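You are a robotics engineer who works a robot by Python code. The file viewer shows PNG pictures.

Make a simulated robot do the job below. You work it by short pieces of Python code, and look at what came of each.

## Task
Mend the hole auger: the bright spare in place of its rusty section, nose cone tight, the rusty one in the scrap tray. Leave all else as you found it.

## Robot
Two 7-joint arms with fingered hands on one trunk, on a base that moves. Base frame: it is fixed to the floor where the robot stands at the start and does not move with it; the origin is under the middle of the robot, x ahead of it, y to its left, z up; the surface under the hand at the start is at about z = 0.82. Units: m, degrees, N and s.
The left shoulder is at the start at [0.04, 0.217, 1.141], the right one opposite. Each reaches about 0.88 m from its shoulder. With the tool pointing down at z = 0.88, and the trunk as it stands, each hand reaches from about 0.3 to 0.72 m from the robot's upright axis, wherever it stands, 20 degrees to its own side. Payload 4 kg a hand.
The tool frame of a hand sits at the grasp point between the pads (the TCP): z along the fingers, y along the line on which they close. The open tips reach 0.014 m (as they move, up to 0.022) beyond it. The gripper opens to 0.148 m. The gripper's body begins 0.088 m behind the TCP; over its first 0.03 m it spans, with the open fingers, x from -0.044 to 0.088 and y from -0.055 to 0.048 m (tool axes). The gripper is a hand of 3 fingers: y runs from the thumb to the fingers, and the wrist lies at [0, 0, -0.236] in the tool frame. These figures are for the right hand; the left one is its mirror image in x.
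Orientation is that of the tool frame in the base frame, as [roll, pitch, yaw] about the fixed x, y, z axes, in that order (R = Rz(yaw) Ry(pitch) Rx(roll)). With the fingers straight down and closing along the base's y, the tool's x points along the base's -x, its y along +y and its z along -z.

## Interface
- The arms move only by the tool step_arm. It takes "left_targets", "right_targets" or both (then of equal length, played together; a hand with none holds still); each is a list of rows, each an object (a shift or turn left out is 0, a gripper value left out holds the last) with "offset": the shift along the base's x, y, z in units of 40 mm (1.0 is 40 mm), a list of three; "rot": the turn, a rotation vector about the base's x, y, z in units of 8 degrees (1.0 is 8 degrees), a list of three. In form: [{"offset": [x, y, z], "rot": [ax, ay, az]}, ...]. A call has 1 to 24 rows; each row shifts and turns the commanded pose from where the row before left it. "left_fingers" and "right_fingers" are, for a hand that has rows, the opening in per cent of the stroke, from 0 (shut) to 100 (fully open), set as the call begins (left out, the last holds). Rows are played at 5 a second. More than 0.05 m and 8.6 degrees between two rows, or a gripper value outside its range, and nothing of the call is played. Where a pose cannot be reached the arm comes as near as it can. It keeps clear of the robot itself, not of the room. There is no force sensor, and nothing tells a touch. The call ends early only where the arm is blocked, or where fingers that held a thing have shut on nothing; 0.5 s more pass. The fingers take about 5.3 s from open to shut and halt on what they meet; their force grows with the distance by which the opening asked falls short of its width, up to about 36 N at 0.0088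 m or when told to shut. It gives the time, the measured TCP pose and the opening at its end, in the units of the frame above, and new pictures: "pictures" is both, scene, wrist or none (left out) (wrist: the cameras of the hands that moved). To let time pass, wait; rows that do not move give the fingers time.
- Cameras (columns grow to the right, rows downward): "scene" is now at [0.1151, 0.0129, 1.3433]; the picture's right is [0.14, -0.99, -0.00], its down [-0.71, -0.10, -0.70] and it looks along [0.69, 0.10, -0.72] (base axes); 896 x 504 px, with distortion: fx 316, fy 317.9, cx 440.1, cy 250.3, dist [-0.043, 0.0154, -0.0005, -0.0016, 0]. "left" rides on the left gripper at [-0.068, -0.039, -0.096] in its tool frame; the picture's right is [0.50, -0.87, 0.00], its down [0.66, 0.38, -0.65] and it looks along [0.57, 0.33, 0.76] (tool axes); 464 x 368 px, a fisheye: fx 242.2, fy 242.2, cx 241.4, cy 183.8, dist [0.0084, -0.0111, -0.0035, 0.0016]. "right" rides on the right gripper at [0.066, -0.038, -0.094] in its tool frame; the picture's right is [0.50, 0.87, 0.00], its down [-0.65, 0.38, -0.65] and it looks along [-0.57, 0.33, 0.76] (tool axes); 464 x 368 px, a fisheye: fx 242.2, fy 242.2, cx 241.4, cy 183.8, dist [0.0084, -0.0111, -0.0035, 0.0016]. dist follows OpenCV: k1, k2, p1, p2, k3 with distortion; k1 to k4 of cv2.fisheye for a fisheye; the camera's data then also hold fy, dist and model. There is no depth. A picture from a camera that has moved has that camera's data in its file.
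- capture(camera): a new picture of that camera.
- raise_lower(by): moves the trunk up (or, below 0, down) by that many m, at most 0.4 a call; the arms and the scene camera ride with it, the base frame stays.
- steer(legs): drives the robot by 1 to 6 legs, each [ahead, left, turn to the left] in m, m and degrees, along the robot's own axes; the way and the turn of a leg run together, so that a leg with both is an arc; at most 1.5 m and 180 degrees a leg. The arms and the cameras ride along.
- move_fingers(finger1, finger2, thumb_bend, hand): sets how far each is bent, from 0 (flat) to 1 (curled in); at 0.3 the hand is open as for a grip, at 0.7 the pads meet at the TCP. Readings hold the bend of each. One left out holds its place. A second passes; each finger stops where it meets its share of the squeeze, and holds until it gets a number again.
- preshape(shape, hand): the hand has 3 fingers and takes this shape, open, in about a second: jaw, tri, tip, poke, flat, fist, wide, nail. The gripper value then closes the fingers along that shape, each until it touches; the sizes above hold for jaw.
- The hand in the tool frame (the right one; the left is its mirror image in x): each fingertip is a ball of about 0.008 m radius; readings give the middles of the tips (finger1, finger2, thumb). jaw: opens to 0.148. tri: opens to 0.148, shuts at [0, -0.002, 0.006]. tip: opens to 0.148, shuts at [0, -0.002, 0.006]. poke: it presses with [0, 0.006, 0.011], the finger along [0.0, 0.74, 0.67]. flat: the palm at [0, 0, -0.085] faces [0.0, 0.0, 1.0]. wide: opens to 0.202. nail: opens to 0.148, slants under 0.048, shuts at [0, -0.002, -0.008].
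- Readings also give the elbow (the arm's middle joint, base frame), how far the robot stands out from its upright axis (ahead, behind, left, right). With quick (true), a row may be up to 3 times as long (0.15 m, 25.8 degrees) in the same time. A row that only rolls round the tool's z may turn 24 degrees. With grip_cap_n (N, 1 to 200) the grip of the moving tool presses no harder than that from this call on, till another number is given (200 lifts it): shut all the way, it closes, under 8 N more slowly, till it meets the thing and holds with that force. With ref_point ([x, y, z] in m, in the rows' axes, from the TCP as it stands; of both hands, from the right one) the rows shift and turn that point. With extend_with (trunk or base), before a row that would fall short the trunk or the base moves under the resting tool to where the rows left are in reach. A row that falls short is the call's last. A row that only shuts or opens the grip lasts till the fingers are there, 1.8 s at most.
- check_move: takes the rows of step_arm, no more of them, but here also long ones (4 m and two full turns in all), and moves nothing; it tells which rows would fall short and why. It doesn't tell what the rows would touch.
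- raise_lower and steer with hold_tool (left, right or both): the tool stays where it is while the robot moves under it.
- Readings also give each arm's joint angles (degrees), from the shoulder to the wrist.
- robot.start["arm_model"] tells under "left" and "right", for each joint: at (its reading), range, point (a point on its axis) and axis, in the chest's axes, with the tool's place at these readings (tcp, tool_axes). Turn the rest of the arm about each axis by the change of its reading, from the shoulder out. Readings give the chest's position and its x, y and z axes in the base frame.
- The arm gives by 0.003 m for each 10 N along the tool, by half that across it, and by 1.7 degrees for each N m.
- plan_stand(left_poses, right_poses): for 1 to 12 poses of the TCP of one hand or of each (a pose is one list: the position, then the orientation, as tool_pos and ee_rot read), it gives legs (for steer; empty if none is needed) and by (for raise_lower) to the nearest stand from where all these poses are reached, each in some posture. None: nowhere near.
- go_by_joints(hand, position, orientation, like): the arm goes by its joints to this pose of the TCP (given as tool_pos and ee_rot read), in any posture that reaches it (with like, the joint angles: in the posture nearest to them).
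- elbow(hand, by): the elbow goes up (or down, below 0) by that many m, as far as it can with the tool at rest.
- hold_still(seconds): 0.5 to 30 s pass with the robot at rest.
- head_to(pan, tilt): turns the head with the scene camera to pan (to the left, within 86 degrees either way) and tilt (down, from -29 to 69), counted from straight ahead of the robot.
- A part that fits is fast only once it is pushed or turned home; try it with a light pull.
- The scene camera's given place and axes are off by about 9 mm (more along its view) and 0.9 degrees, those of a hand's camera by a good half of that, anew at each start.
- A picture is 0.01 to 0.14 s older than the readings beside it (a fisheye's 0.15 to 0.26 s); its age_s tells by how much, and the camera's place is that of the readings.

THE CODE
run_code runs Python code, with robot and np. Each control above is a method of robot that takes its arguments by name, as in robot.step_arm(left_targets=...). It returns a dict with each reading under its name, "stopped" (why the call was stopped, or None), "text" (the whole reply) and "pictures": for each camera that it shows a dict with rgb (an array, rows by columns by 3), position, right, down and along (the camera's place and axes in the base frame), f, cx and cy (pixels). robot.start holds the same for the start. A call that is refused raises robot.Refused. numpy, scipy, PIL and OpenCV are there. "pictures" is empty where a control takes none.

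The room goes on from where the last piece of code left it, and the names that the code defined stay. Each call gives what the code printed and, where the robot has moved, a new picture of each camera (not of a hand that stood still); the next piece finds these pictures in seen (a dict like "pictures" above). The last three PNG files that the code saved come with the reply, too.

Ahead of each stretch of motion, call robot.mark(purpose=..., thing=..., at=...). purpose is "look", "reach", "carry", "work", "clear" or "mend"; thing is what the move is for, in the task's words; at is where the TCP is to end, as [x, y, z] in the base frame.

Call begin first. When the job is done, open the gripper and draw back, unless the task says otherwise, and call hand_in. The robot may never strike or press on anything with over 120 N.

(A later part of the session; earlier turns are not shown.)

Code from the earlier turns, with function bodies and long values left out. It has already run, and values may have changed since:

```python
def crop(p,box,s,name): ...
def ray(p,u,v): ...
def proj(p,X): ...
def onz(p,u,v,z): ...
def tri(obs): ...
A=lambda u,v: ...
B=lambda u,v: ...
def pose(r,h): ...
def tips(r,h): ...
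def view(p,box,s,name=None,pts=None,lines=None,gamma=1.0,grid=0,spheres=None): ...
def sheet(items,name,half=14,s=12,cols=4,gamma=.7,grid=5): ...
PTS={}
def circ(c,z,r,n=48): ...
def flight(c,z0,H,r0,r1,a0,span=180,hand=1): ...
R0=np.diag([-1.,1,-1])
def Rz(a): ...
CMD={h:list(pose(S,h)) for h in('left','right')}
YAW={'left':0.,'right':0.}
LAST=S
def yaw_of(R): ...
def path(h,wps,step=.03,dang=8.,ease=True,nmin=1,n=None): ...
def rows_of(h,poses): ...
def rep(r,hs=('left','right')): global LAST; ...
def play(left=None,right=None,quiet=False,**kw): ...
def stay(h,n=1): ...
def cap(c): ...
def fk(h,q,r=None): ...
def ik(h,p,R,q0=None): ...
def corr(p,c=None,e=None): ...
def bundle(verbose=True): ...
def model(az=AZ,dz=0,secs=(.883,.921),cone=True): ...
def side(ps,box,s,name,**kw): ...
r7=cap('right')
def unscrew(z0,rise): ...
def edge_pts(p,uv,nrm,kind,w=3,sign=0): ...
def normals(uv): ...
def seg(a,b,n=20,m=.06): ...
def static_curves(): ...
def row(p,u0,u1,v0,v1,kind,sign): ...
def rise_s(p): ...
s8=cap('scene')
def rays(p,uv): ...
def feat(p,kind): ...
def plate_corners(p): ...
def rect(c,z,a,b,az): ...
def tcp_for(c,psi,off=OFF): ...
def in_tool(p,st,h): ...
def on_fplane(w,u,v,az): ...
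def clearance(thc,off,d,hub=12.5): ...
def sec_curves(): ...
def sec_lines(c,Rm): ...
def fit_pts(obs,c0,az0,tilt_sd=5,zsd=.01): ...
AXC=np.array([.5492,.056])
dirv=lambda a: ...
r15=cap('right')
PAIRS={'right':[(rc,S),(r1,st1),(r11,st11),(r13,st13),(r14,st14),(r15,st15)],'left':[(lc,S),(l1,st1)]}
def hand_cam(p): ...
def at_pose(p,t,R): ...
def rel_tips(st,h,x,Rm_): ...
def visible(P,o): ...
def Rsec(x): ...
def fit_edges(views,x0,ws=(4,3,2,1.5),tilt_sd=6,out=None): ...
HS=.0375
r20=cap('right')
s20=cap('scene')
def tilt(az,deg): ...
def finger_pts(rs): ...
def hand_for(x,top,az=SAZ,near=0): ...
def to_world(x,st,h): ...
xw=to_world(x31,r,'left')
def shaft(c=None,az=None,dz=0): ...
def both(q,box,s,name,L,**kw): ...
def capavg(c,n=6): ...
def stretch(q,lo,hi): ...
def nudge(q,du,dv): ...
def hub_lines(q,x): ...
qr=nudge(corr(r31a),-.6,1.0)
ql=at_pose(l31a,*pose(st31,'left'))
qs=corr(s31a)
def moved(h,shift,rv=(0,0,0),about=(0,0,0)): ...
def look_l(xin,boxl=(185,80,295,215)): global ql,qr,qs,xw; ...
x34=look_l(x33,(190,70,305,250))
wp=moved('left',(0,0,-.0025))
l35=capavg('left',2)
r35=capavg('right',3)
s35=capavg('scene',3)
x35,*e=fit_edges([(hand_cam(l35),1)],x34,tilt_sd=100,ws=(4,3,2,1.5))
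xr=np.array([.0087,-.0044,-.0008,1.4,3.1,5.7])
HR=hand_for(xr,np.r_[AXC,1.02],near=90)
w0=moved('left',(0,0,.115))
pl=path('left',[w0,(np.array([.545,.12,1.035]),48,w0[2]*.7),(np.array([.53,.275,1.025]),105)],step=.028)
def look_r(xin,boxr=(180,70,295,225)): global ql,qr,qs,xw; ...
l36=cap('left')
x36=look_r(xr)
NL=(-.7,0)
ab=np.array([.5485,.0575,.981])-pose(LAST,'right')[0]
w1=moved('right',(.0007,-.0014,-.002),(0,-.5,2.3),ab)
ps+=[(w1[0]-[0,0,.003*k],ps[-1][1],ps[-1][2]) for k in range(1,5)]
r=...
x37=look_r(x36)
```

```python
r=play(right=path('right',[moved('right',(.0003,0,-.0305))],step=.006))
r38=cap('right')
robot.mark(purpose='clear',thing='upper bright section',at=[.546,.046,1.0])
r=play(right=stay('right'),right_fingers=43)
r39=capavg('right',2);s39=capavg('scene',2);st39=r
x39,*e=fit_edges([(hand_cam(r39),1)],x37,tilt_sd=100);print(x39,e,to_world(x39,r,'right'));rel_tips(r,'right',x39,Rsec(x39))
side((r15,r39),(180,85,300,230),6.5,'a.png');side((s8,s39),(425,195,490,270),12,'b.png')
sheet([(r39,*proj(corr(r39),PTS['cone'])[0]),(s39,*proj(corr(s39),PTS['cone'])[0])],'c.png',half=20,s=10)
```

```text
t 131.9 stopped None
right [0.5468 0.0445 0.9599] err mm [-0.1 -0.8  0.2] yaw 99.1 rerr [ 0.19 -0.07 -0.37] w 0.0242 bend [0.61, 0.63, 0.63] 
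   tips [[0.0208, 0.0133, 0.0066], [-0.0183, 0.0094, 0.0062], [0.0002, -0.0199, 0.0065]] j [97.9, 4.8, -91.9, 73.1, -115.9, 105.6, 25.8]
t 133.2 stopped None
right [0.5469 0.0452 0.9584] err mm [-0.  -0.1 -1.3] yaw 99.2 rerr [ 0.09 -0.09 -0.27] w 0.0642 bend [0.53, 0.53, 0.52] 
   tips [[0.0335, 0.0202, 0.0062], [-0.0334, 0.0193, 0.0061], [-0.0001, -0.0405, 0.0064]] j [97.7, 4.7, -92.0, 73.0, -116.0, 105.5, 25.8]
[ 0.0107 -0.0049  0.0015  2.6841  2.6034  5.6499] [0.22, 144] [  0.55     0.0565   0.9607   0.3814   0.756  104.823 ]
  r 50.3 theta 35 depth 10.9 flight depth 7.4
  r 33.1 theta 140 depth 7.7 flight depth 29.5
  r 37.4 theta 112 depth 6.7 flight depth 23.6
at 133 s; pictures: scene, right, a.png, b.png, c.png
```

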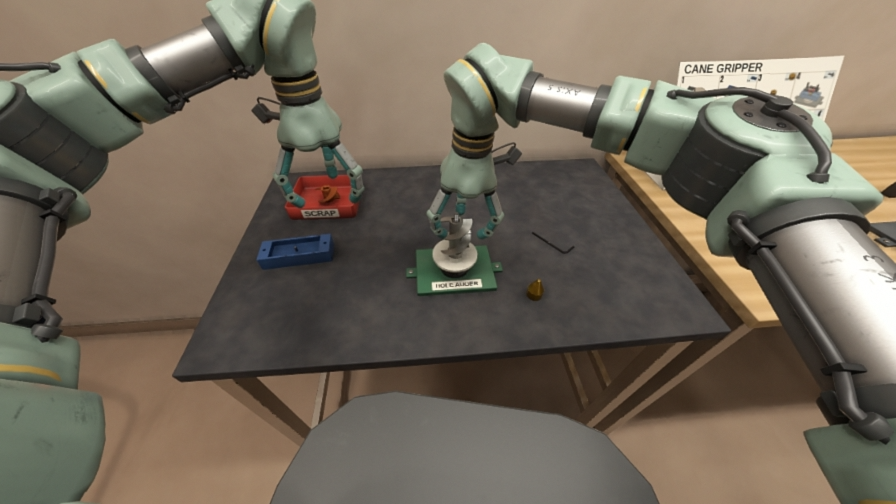

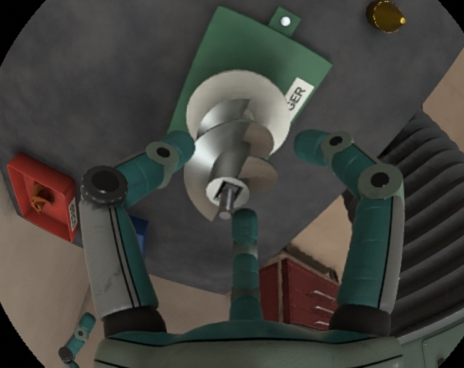

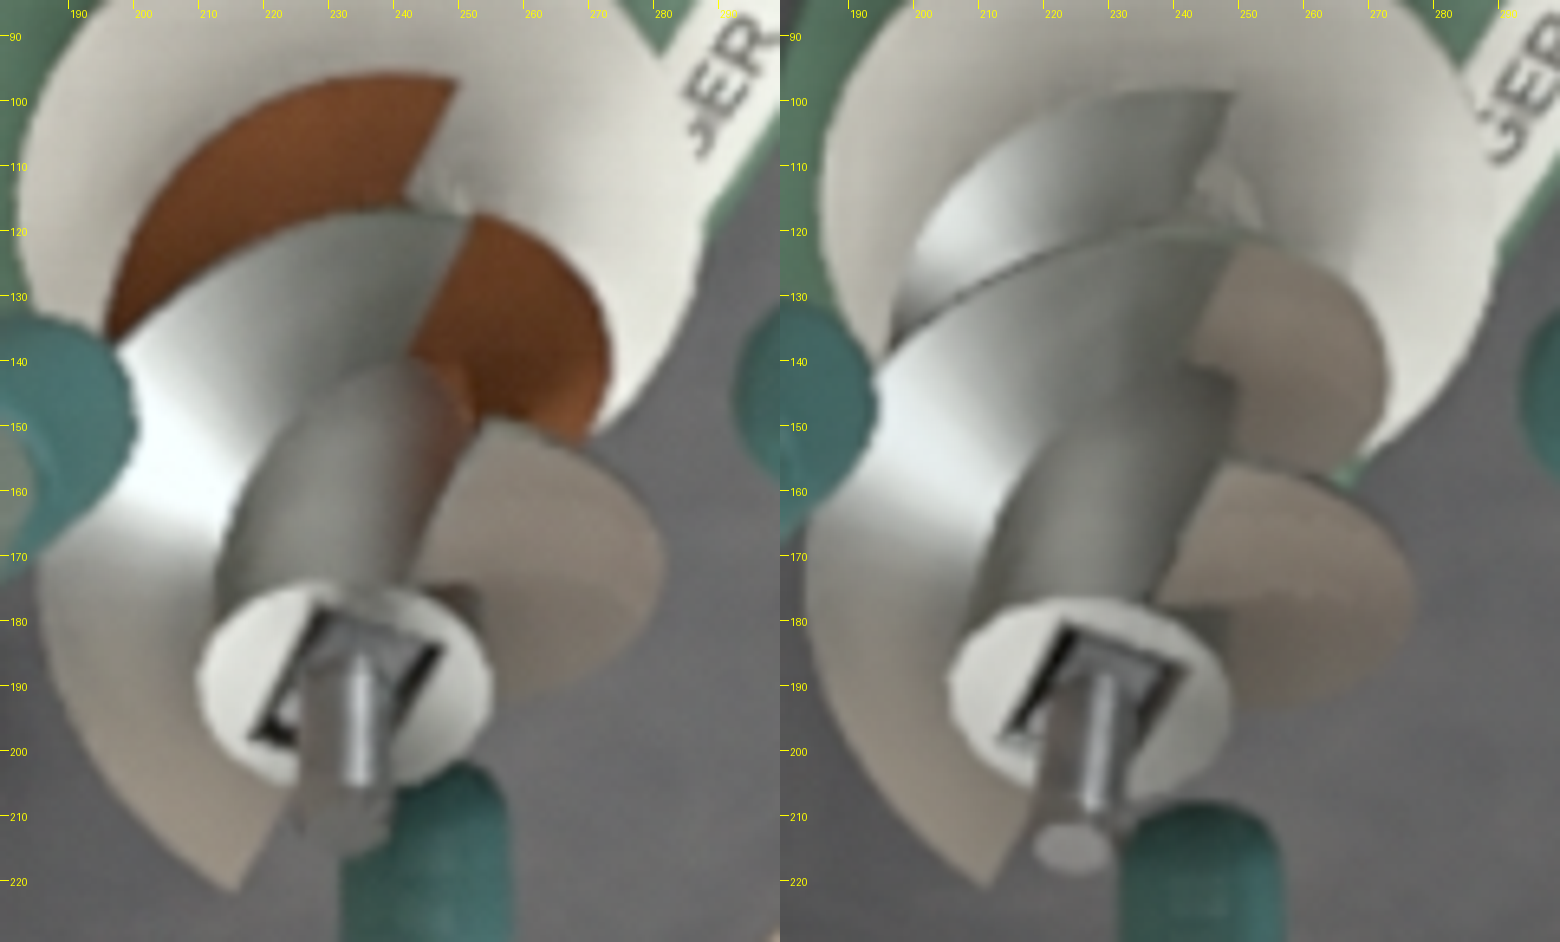

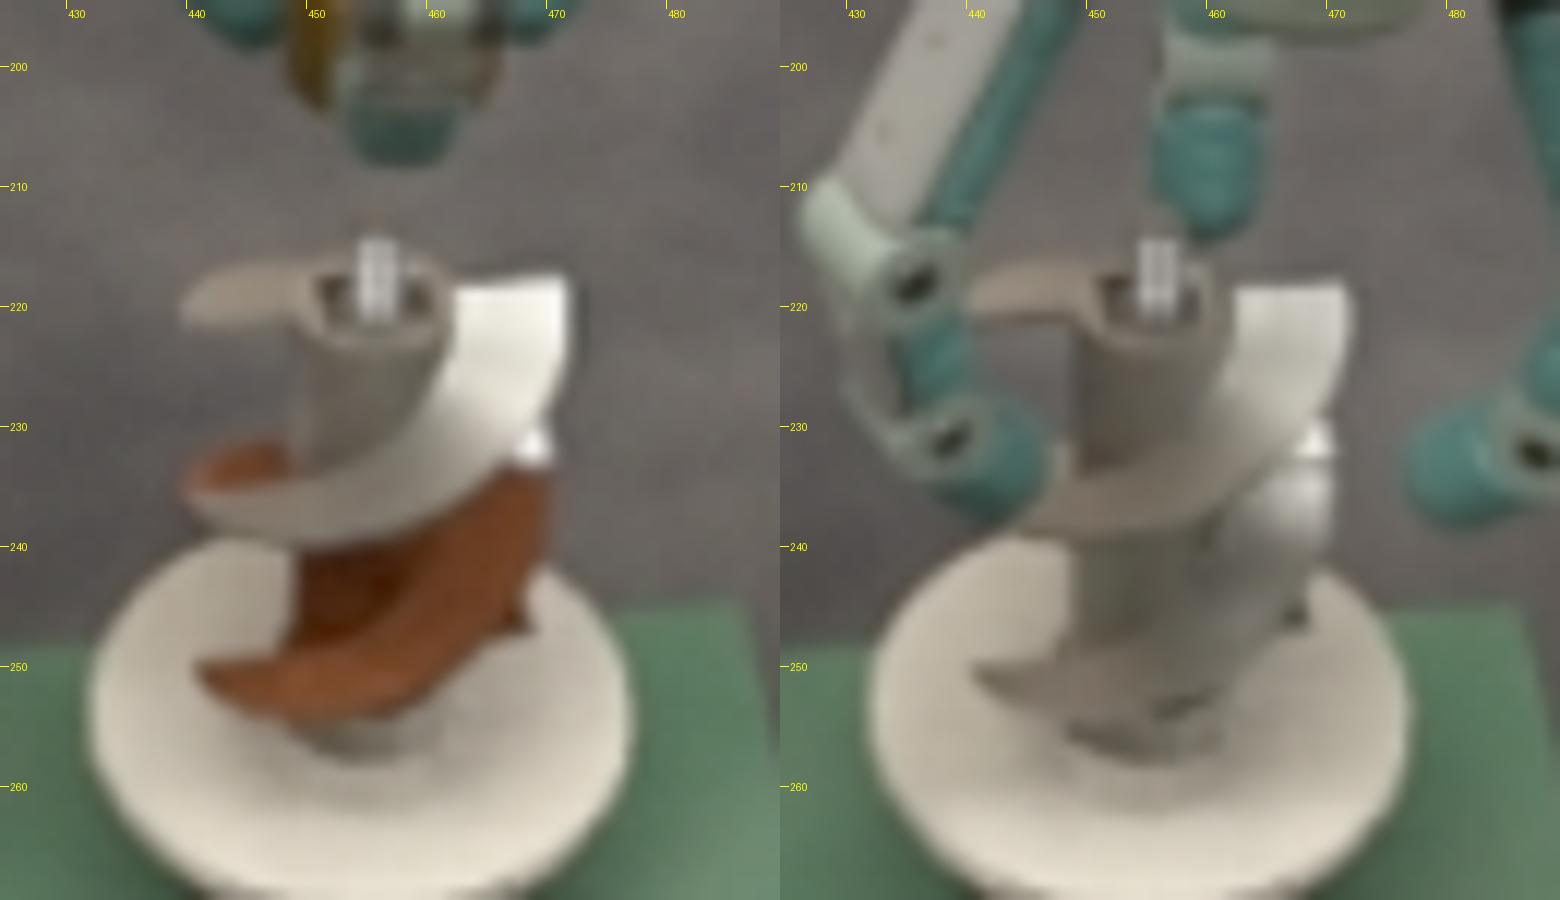

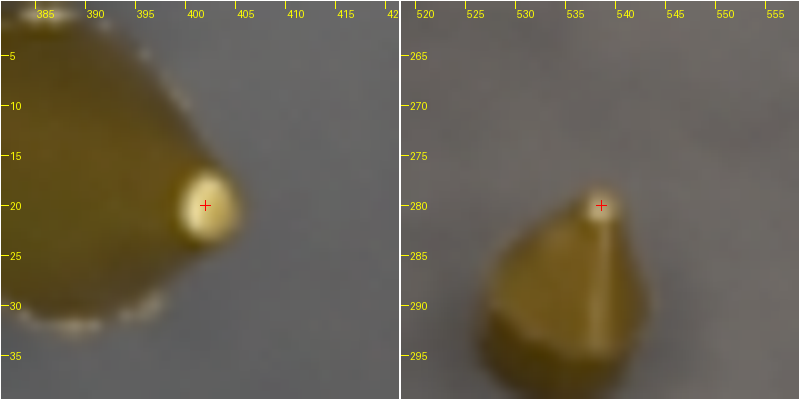

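```python
CMD['right'][0]=CMD['right'][0]+np.array([-.0003,0,-.0013])
CMD['right'][1]=Rz(-.35)@CMD['right'][1];YAW['right']-=.35
CP=np.array([.5105,-.1104])
robot.mark(purpose='reach',thing='nose cone',at=[.5105,-.1104,.8375])
w0=moved('right',(0,0,.05))
ps=path('right',[w0,(np.array([.525,-.06,1.0]),140),(np.r_[CP,.90],180),(np.r_[CP,.848],190)],step=.028,dang=8)
ps+=[(np.r_[CP,z],Rz(190)@R0,190) for z in(.841,.8375)];print(len(ps))
r=play(right=ps)
r40=capavg('right',2);s40=cap('scene');st40=r;PAIRS['right'].append((r40,r))
def cone_lines(c,Rm=np.eye(3)): return [circ([0,0],z,rr)@Rm.T+c for z,rr in((0,.0152),(.018,.0152),(.0454,.003))]
q=at_pose(r40,*pose(r,'right'))
both(q,(190,120,300,240),7,'a.png',cone_lines(np.r_[CP,.8185]))
view(corr(s40),(490,235,590,320),10,'b.png',gamma=.6,grid=10)
```

```text
17
t 137.0 stopped None
right [ 0.5091 -0.11    0.8378] err mm [-1.4  0.4  0.3] yaw -169.8 rerr [-0.2  -0.04  0.2 ] w 0.0641 bend [0.53, 0.53, 0.52] 
   tips [[0.0335, 0.0202, 0.0062], [-0.0334, 0.0193, 0.0061], [-0.0001, -0.0405, 0.0064]] j [92.6, 26.0, -106.0, 95.8, -115.8, 89.3, -57.2]
at 137 s; pictures: scene, right, a.png, b.png
```

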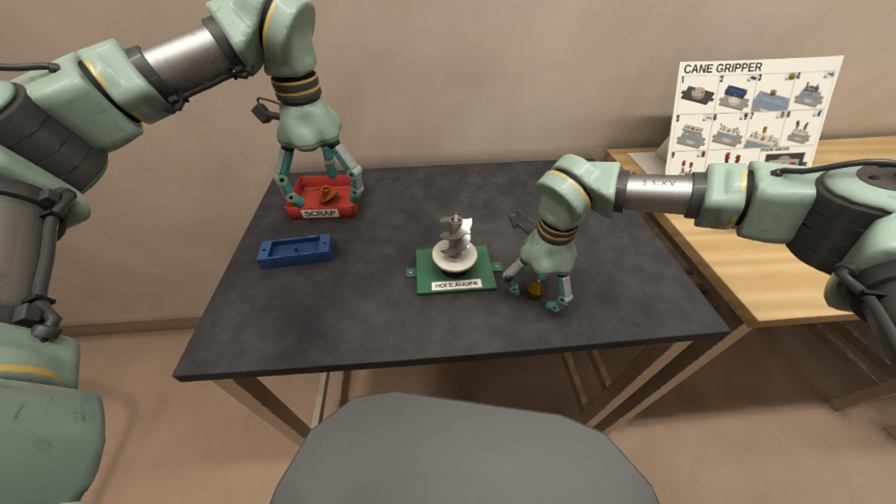

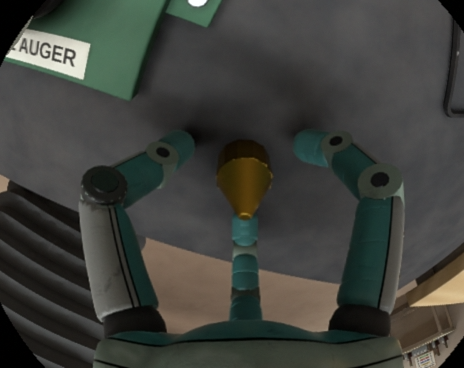

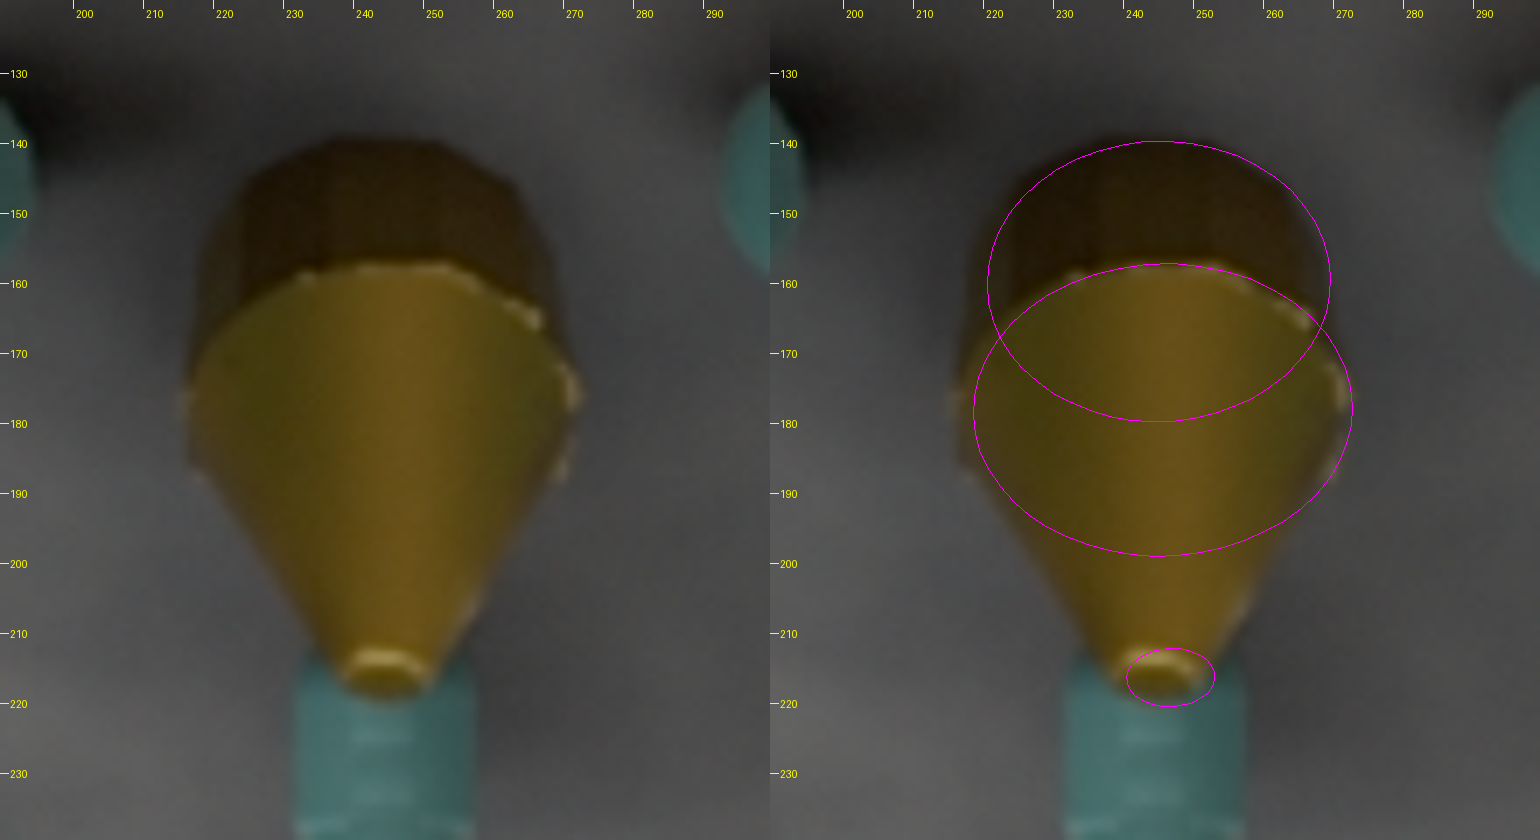

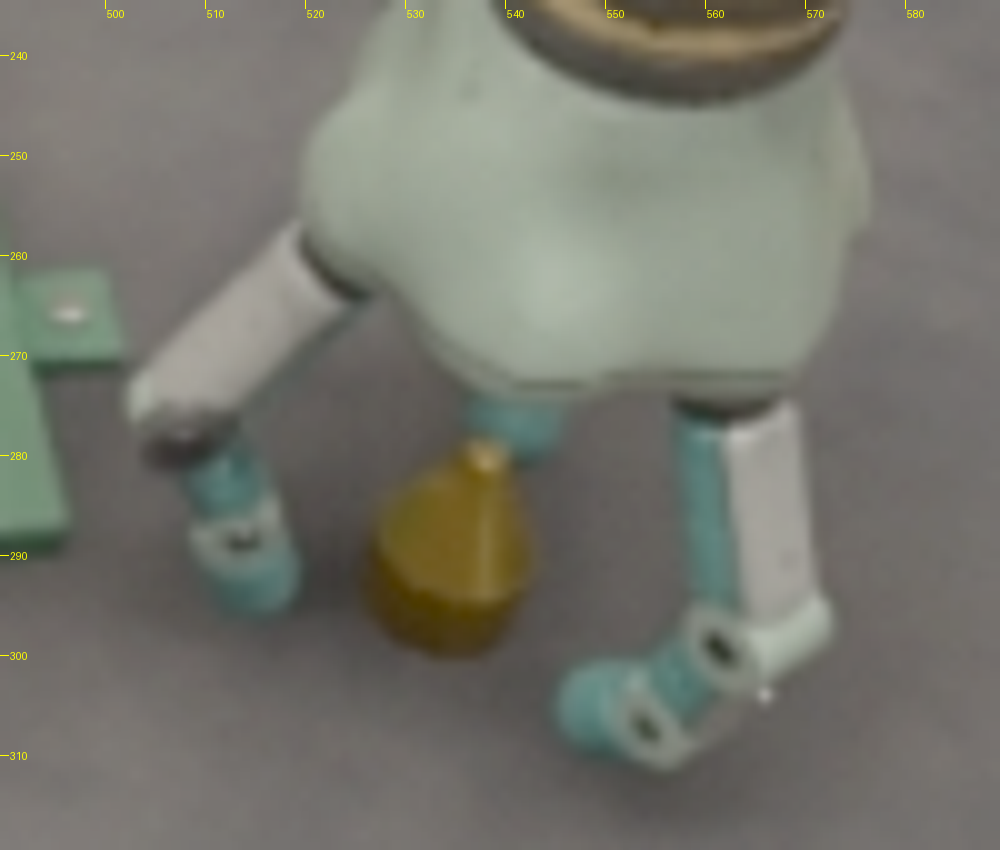

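```python
r=play(right=path('right',[moved('right',(.001,.0008,-.001))],n=1)*2,right_fingers=0)
r41=capavg('right',2);st41=r;PAIRS['right'].append((r41,r))
side((r7,r41),(190,120,300,240),7,'a.png')
```

```text
t 138.0 stopped None
right [ 0.5108 -0.1105  0.8361] err mm [-0.7 -0.9 -0.4] yaw -169.8 rerr [-0.18 -0.13  0.2 ] w 0.0439 bend [0.59, 0.59, 0.58] 
   tips [[0.0251, 0.0152, 0.0054], [-0.0241, 0.0142, 0.0061], [0.0009, -0.0305, 0.0063]] j [92.5, 25.9, -106.0, 95.4, -115.8, 89.2, -57.3]
at 139 s; pictures: scene, right, a.png
```

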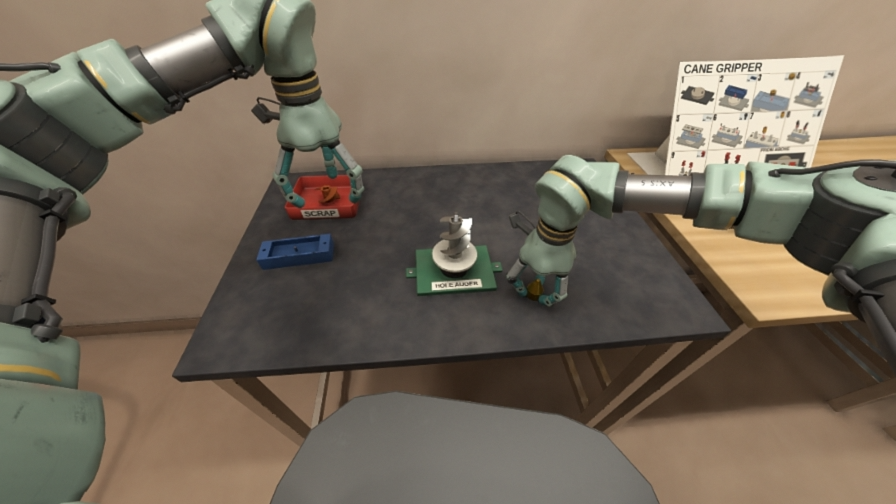

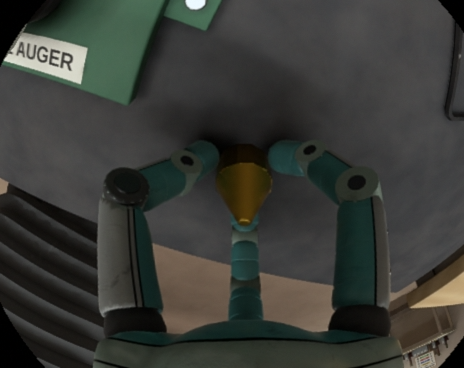

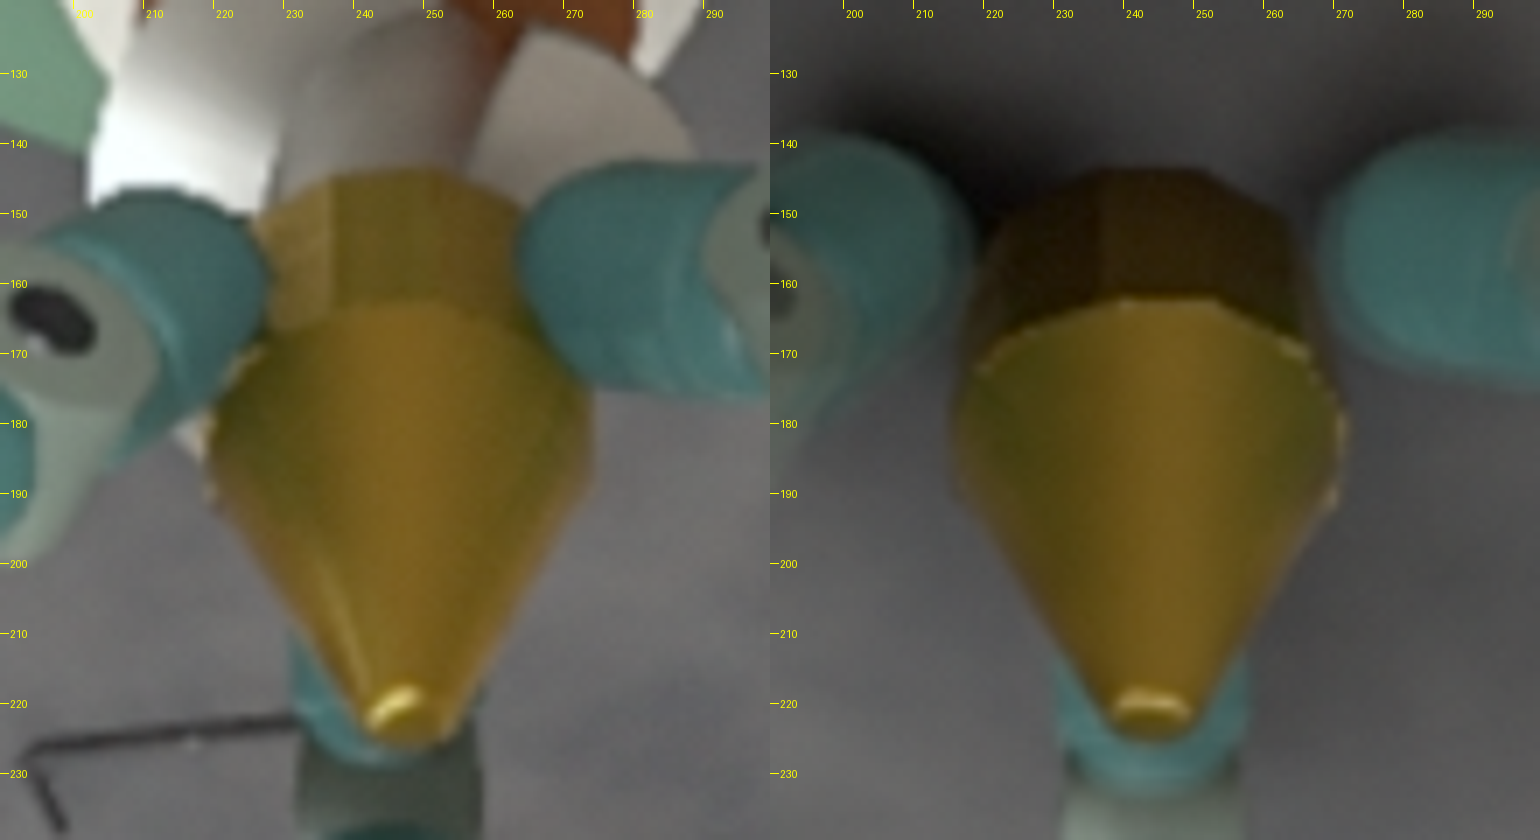

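```python
r=play(right=stay('right'),right_fingers=0)
r41=cap('right')
if .024<r['right_width']<.031:
    robot.mark(purpose='carry',thing='nose cone',at=[.549,.056,.983])
    CC=np.array([.5482,.0558])
    ps=path('right',[(np.r_[CP+[.002,.004],.99],232),(np.r_[CC+[-.006,-.03],1.012],270),(np.r_[CC,1.001],278)],step=.028,dang=8)
    r=play(right=ps)
def look_c():
    global qr,ql,qs
    r=LAST;p=capavg('right',2);qr=at_pose(p,*pose(r,'right'));ql=nudge(corr({**capavg('left',4),**{k:l36[k] for k in('position','right','down','along')}}),*NL);qs=corr(capavg('scene',3))
    L=cone_lines(np.r_[AXC,r['right_tool_pos'][2]-.0172])+shaft()[:3];u0=299
    both(stretch(ql,20,170),(u0-32,235,u0+32,320),12,'b.png',L)
    both(qr,(190,85,300,240),6.5,'a.png',L)
    both(qs,(425,175,485,265),11,'c.png',L)
    return p
r42=look_c()
```

```text
t 139.9 stopped None
right [ 0.5108 -0.1106  0.8356] err mm [-0.7 -1.  -0.9] yaw -169.8 rerr [-0.2  -0.04  0.2 ] w 0.0285 bend [0.64, 0.64, 0.62] 
   tips [[0.0179, 0.0102, 0.0048], [-0.0167, 0.0104, 0.0051], [-0.0004, -0.0213, 0.0053]] j [92.4, 25.9, -106.1, 95.4, -115.8, 89.2, -57.3]
t 143.9 stopped None
right [0.5473 0.0565 1.0001] err mm [-0.9  0.7 -0.9] yaw -81.7 rerr [ 0.03 -0.2   0.3 ] w 0.0289 bend [0.64, 0.64, 0.62] 
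   tips [[0.0172, 0.0109, 0.0044], [-0.0167, 0.0105, 0.0047], [-0.0001, -0.0196, 0.004]] j [109.7, -1.6, -106.2, 64.4, -96.5, 101.1, -157.7]
at 144 s; pictures: scene, right, b.png, a.png, c.png
```

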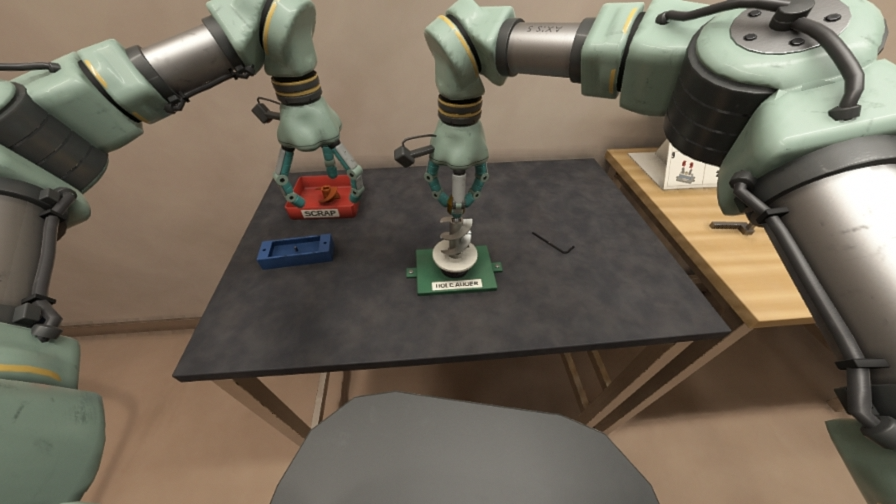

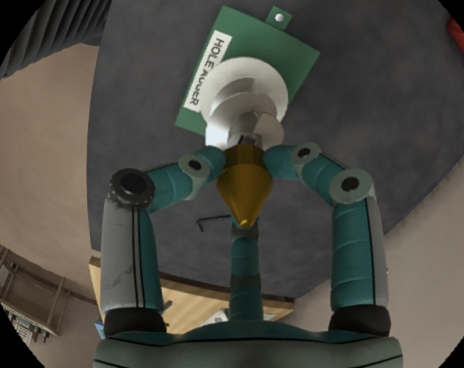

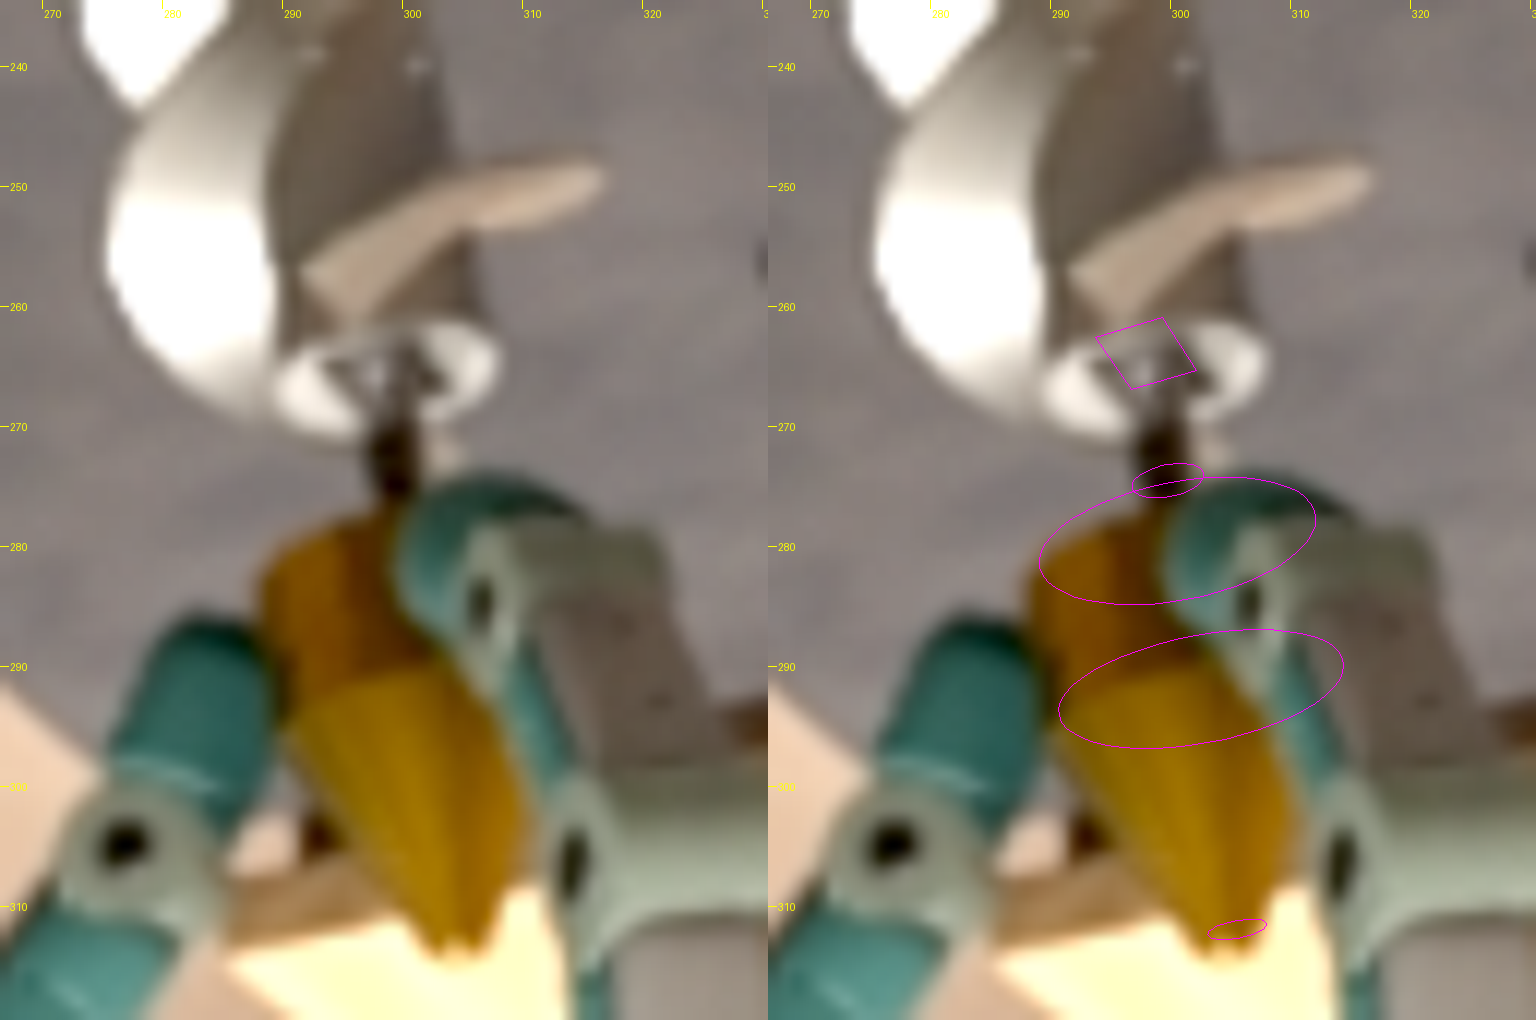

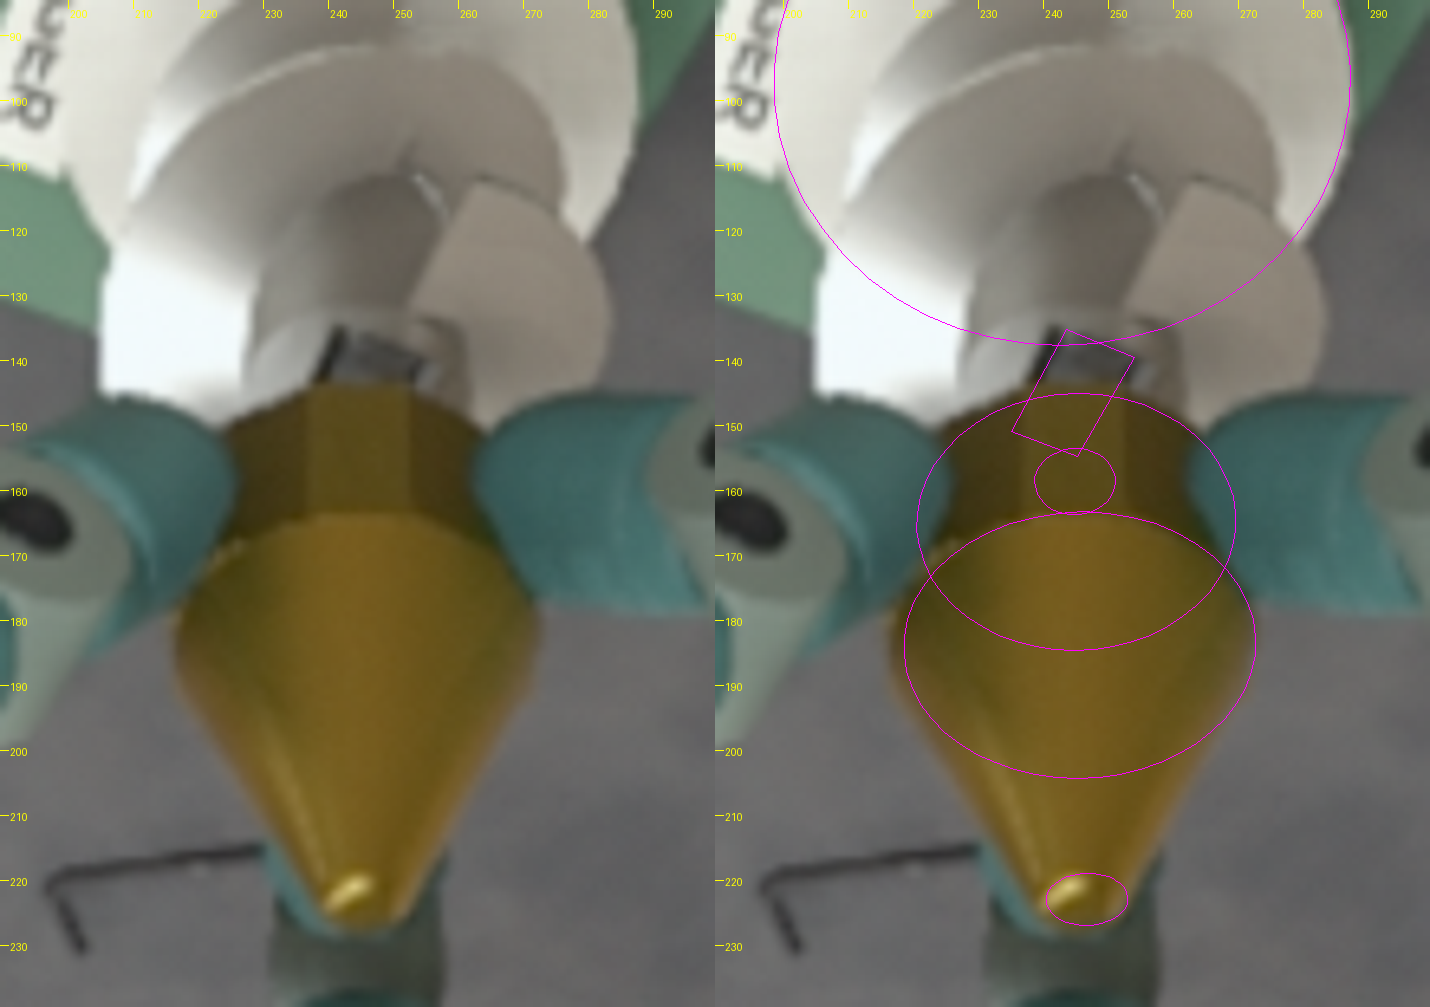

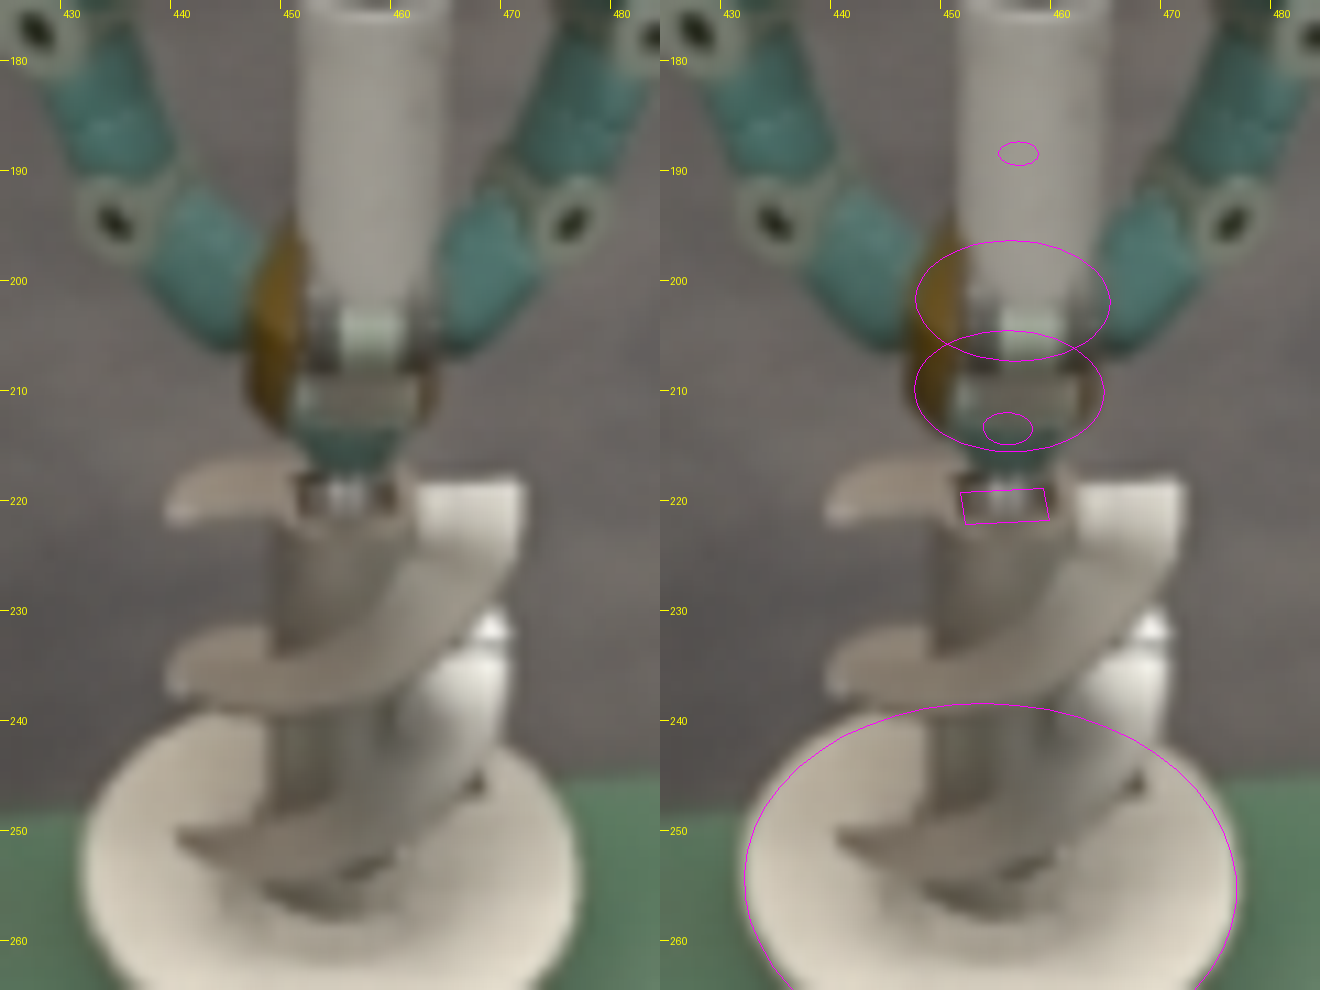

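```python
CC=np.array([.5491,.0551])
ps=[(np.r_[CC,z],Rz(278)@R0,278) for z in(.9985,.9955,.9925,.990,.9875)]
r=play(right=ps)
if r['right_tool_pos'][2]<.989:
    r=play(right=path('right',[(np.r_[CC,.981],278)],n=3))
r43=look_c()
```

```text
t 145.3 stopped None
right [0.5491 0.0565 0.9867] err mm [ 0.   1.4 -0.8] yaw -81.7 rerr [ 0.01 -0.1   0.3 ] w 0.0289 bend [0.64, 0.64, 0.62] 
   tips [[0.0172, 0.0109, 0.0044], [-0.0167, 0.0105, 0.0047], [-0.0001, -0.0196, 0.004]] j [108.4, -1.4, -106.5, 65.0, -97.1, 99.7, -156.7]
t 146.2 stopped None
right [0.5494 0.0555 0.9812] err mm [0.3 0.4 0.2] yaw -81.7 rerr [ 0.03 -0.2   0.3 ] w 0.0289 bend [0.64, 0.64, 0.62] 
   tips [[0.0172, 0.0109, 0.0044], [-0.0158, 0.0098, 0.0048], [-0.0001, -0.0196, 0.004]] j [107.9, -1.3, -106.6, 65.3, -97.3, 99.1, -156.1]
at 146 s; pictures: scene, right, b.png, a.png, c.png
```

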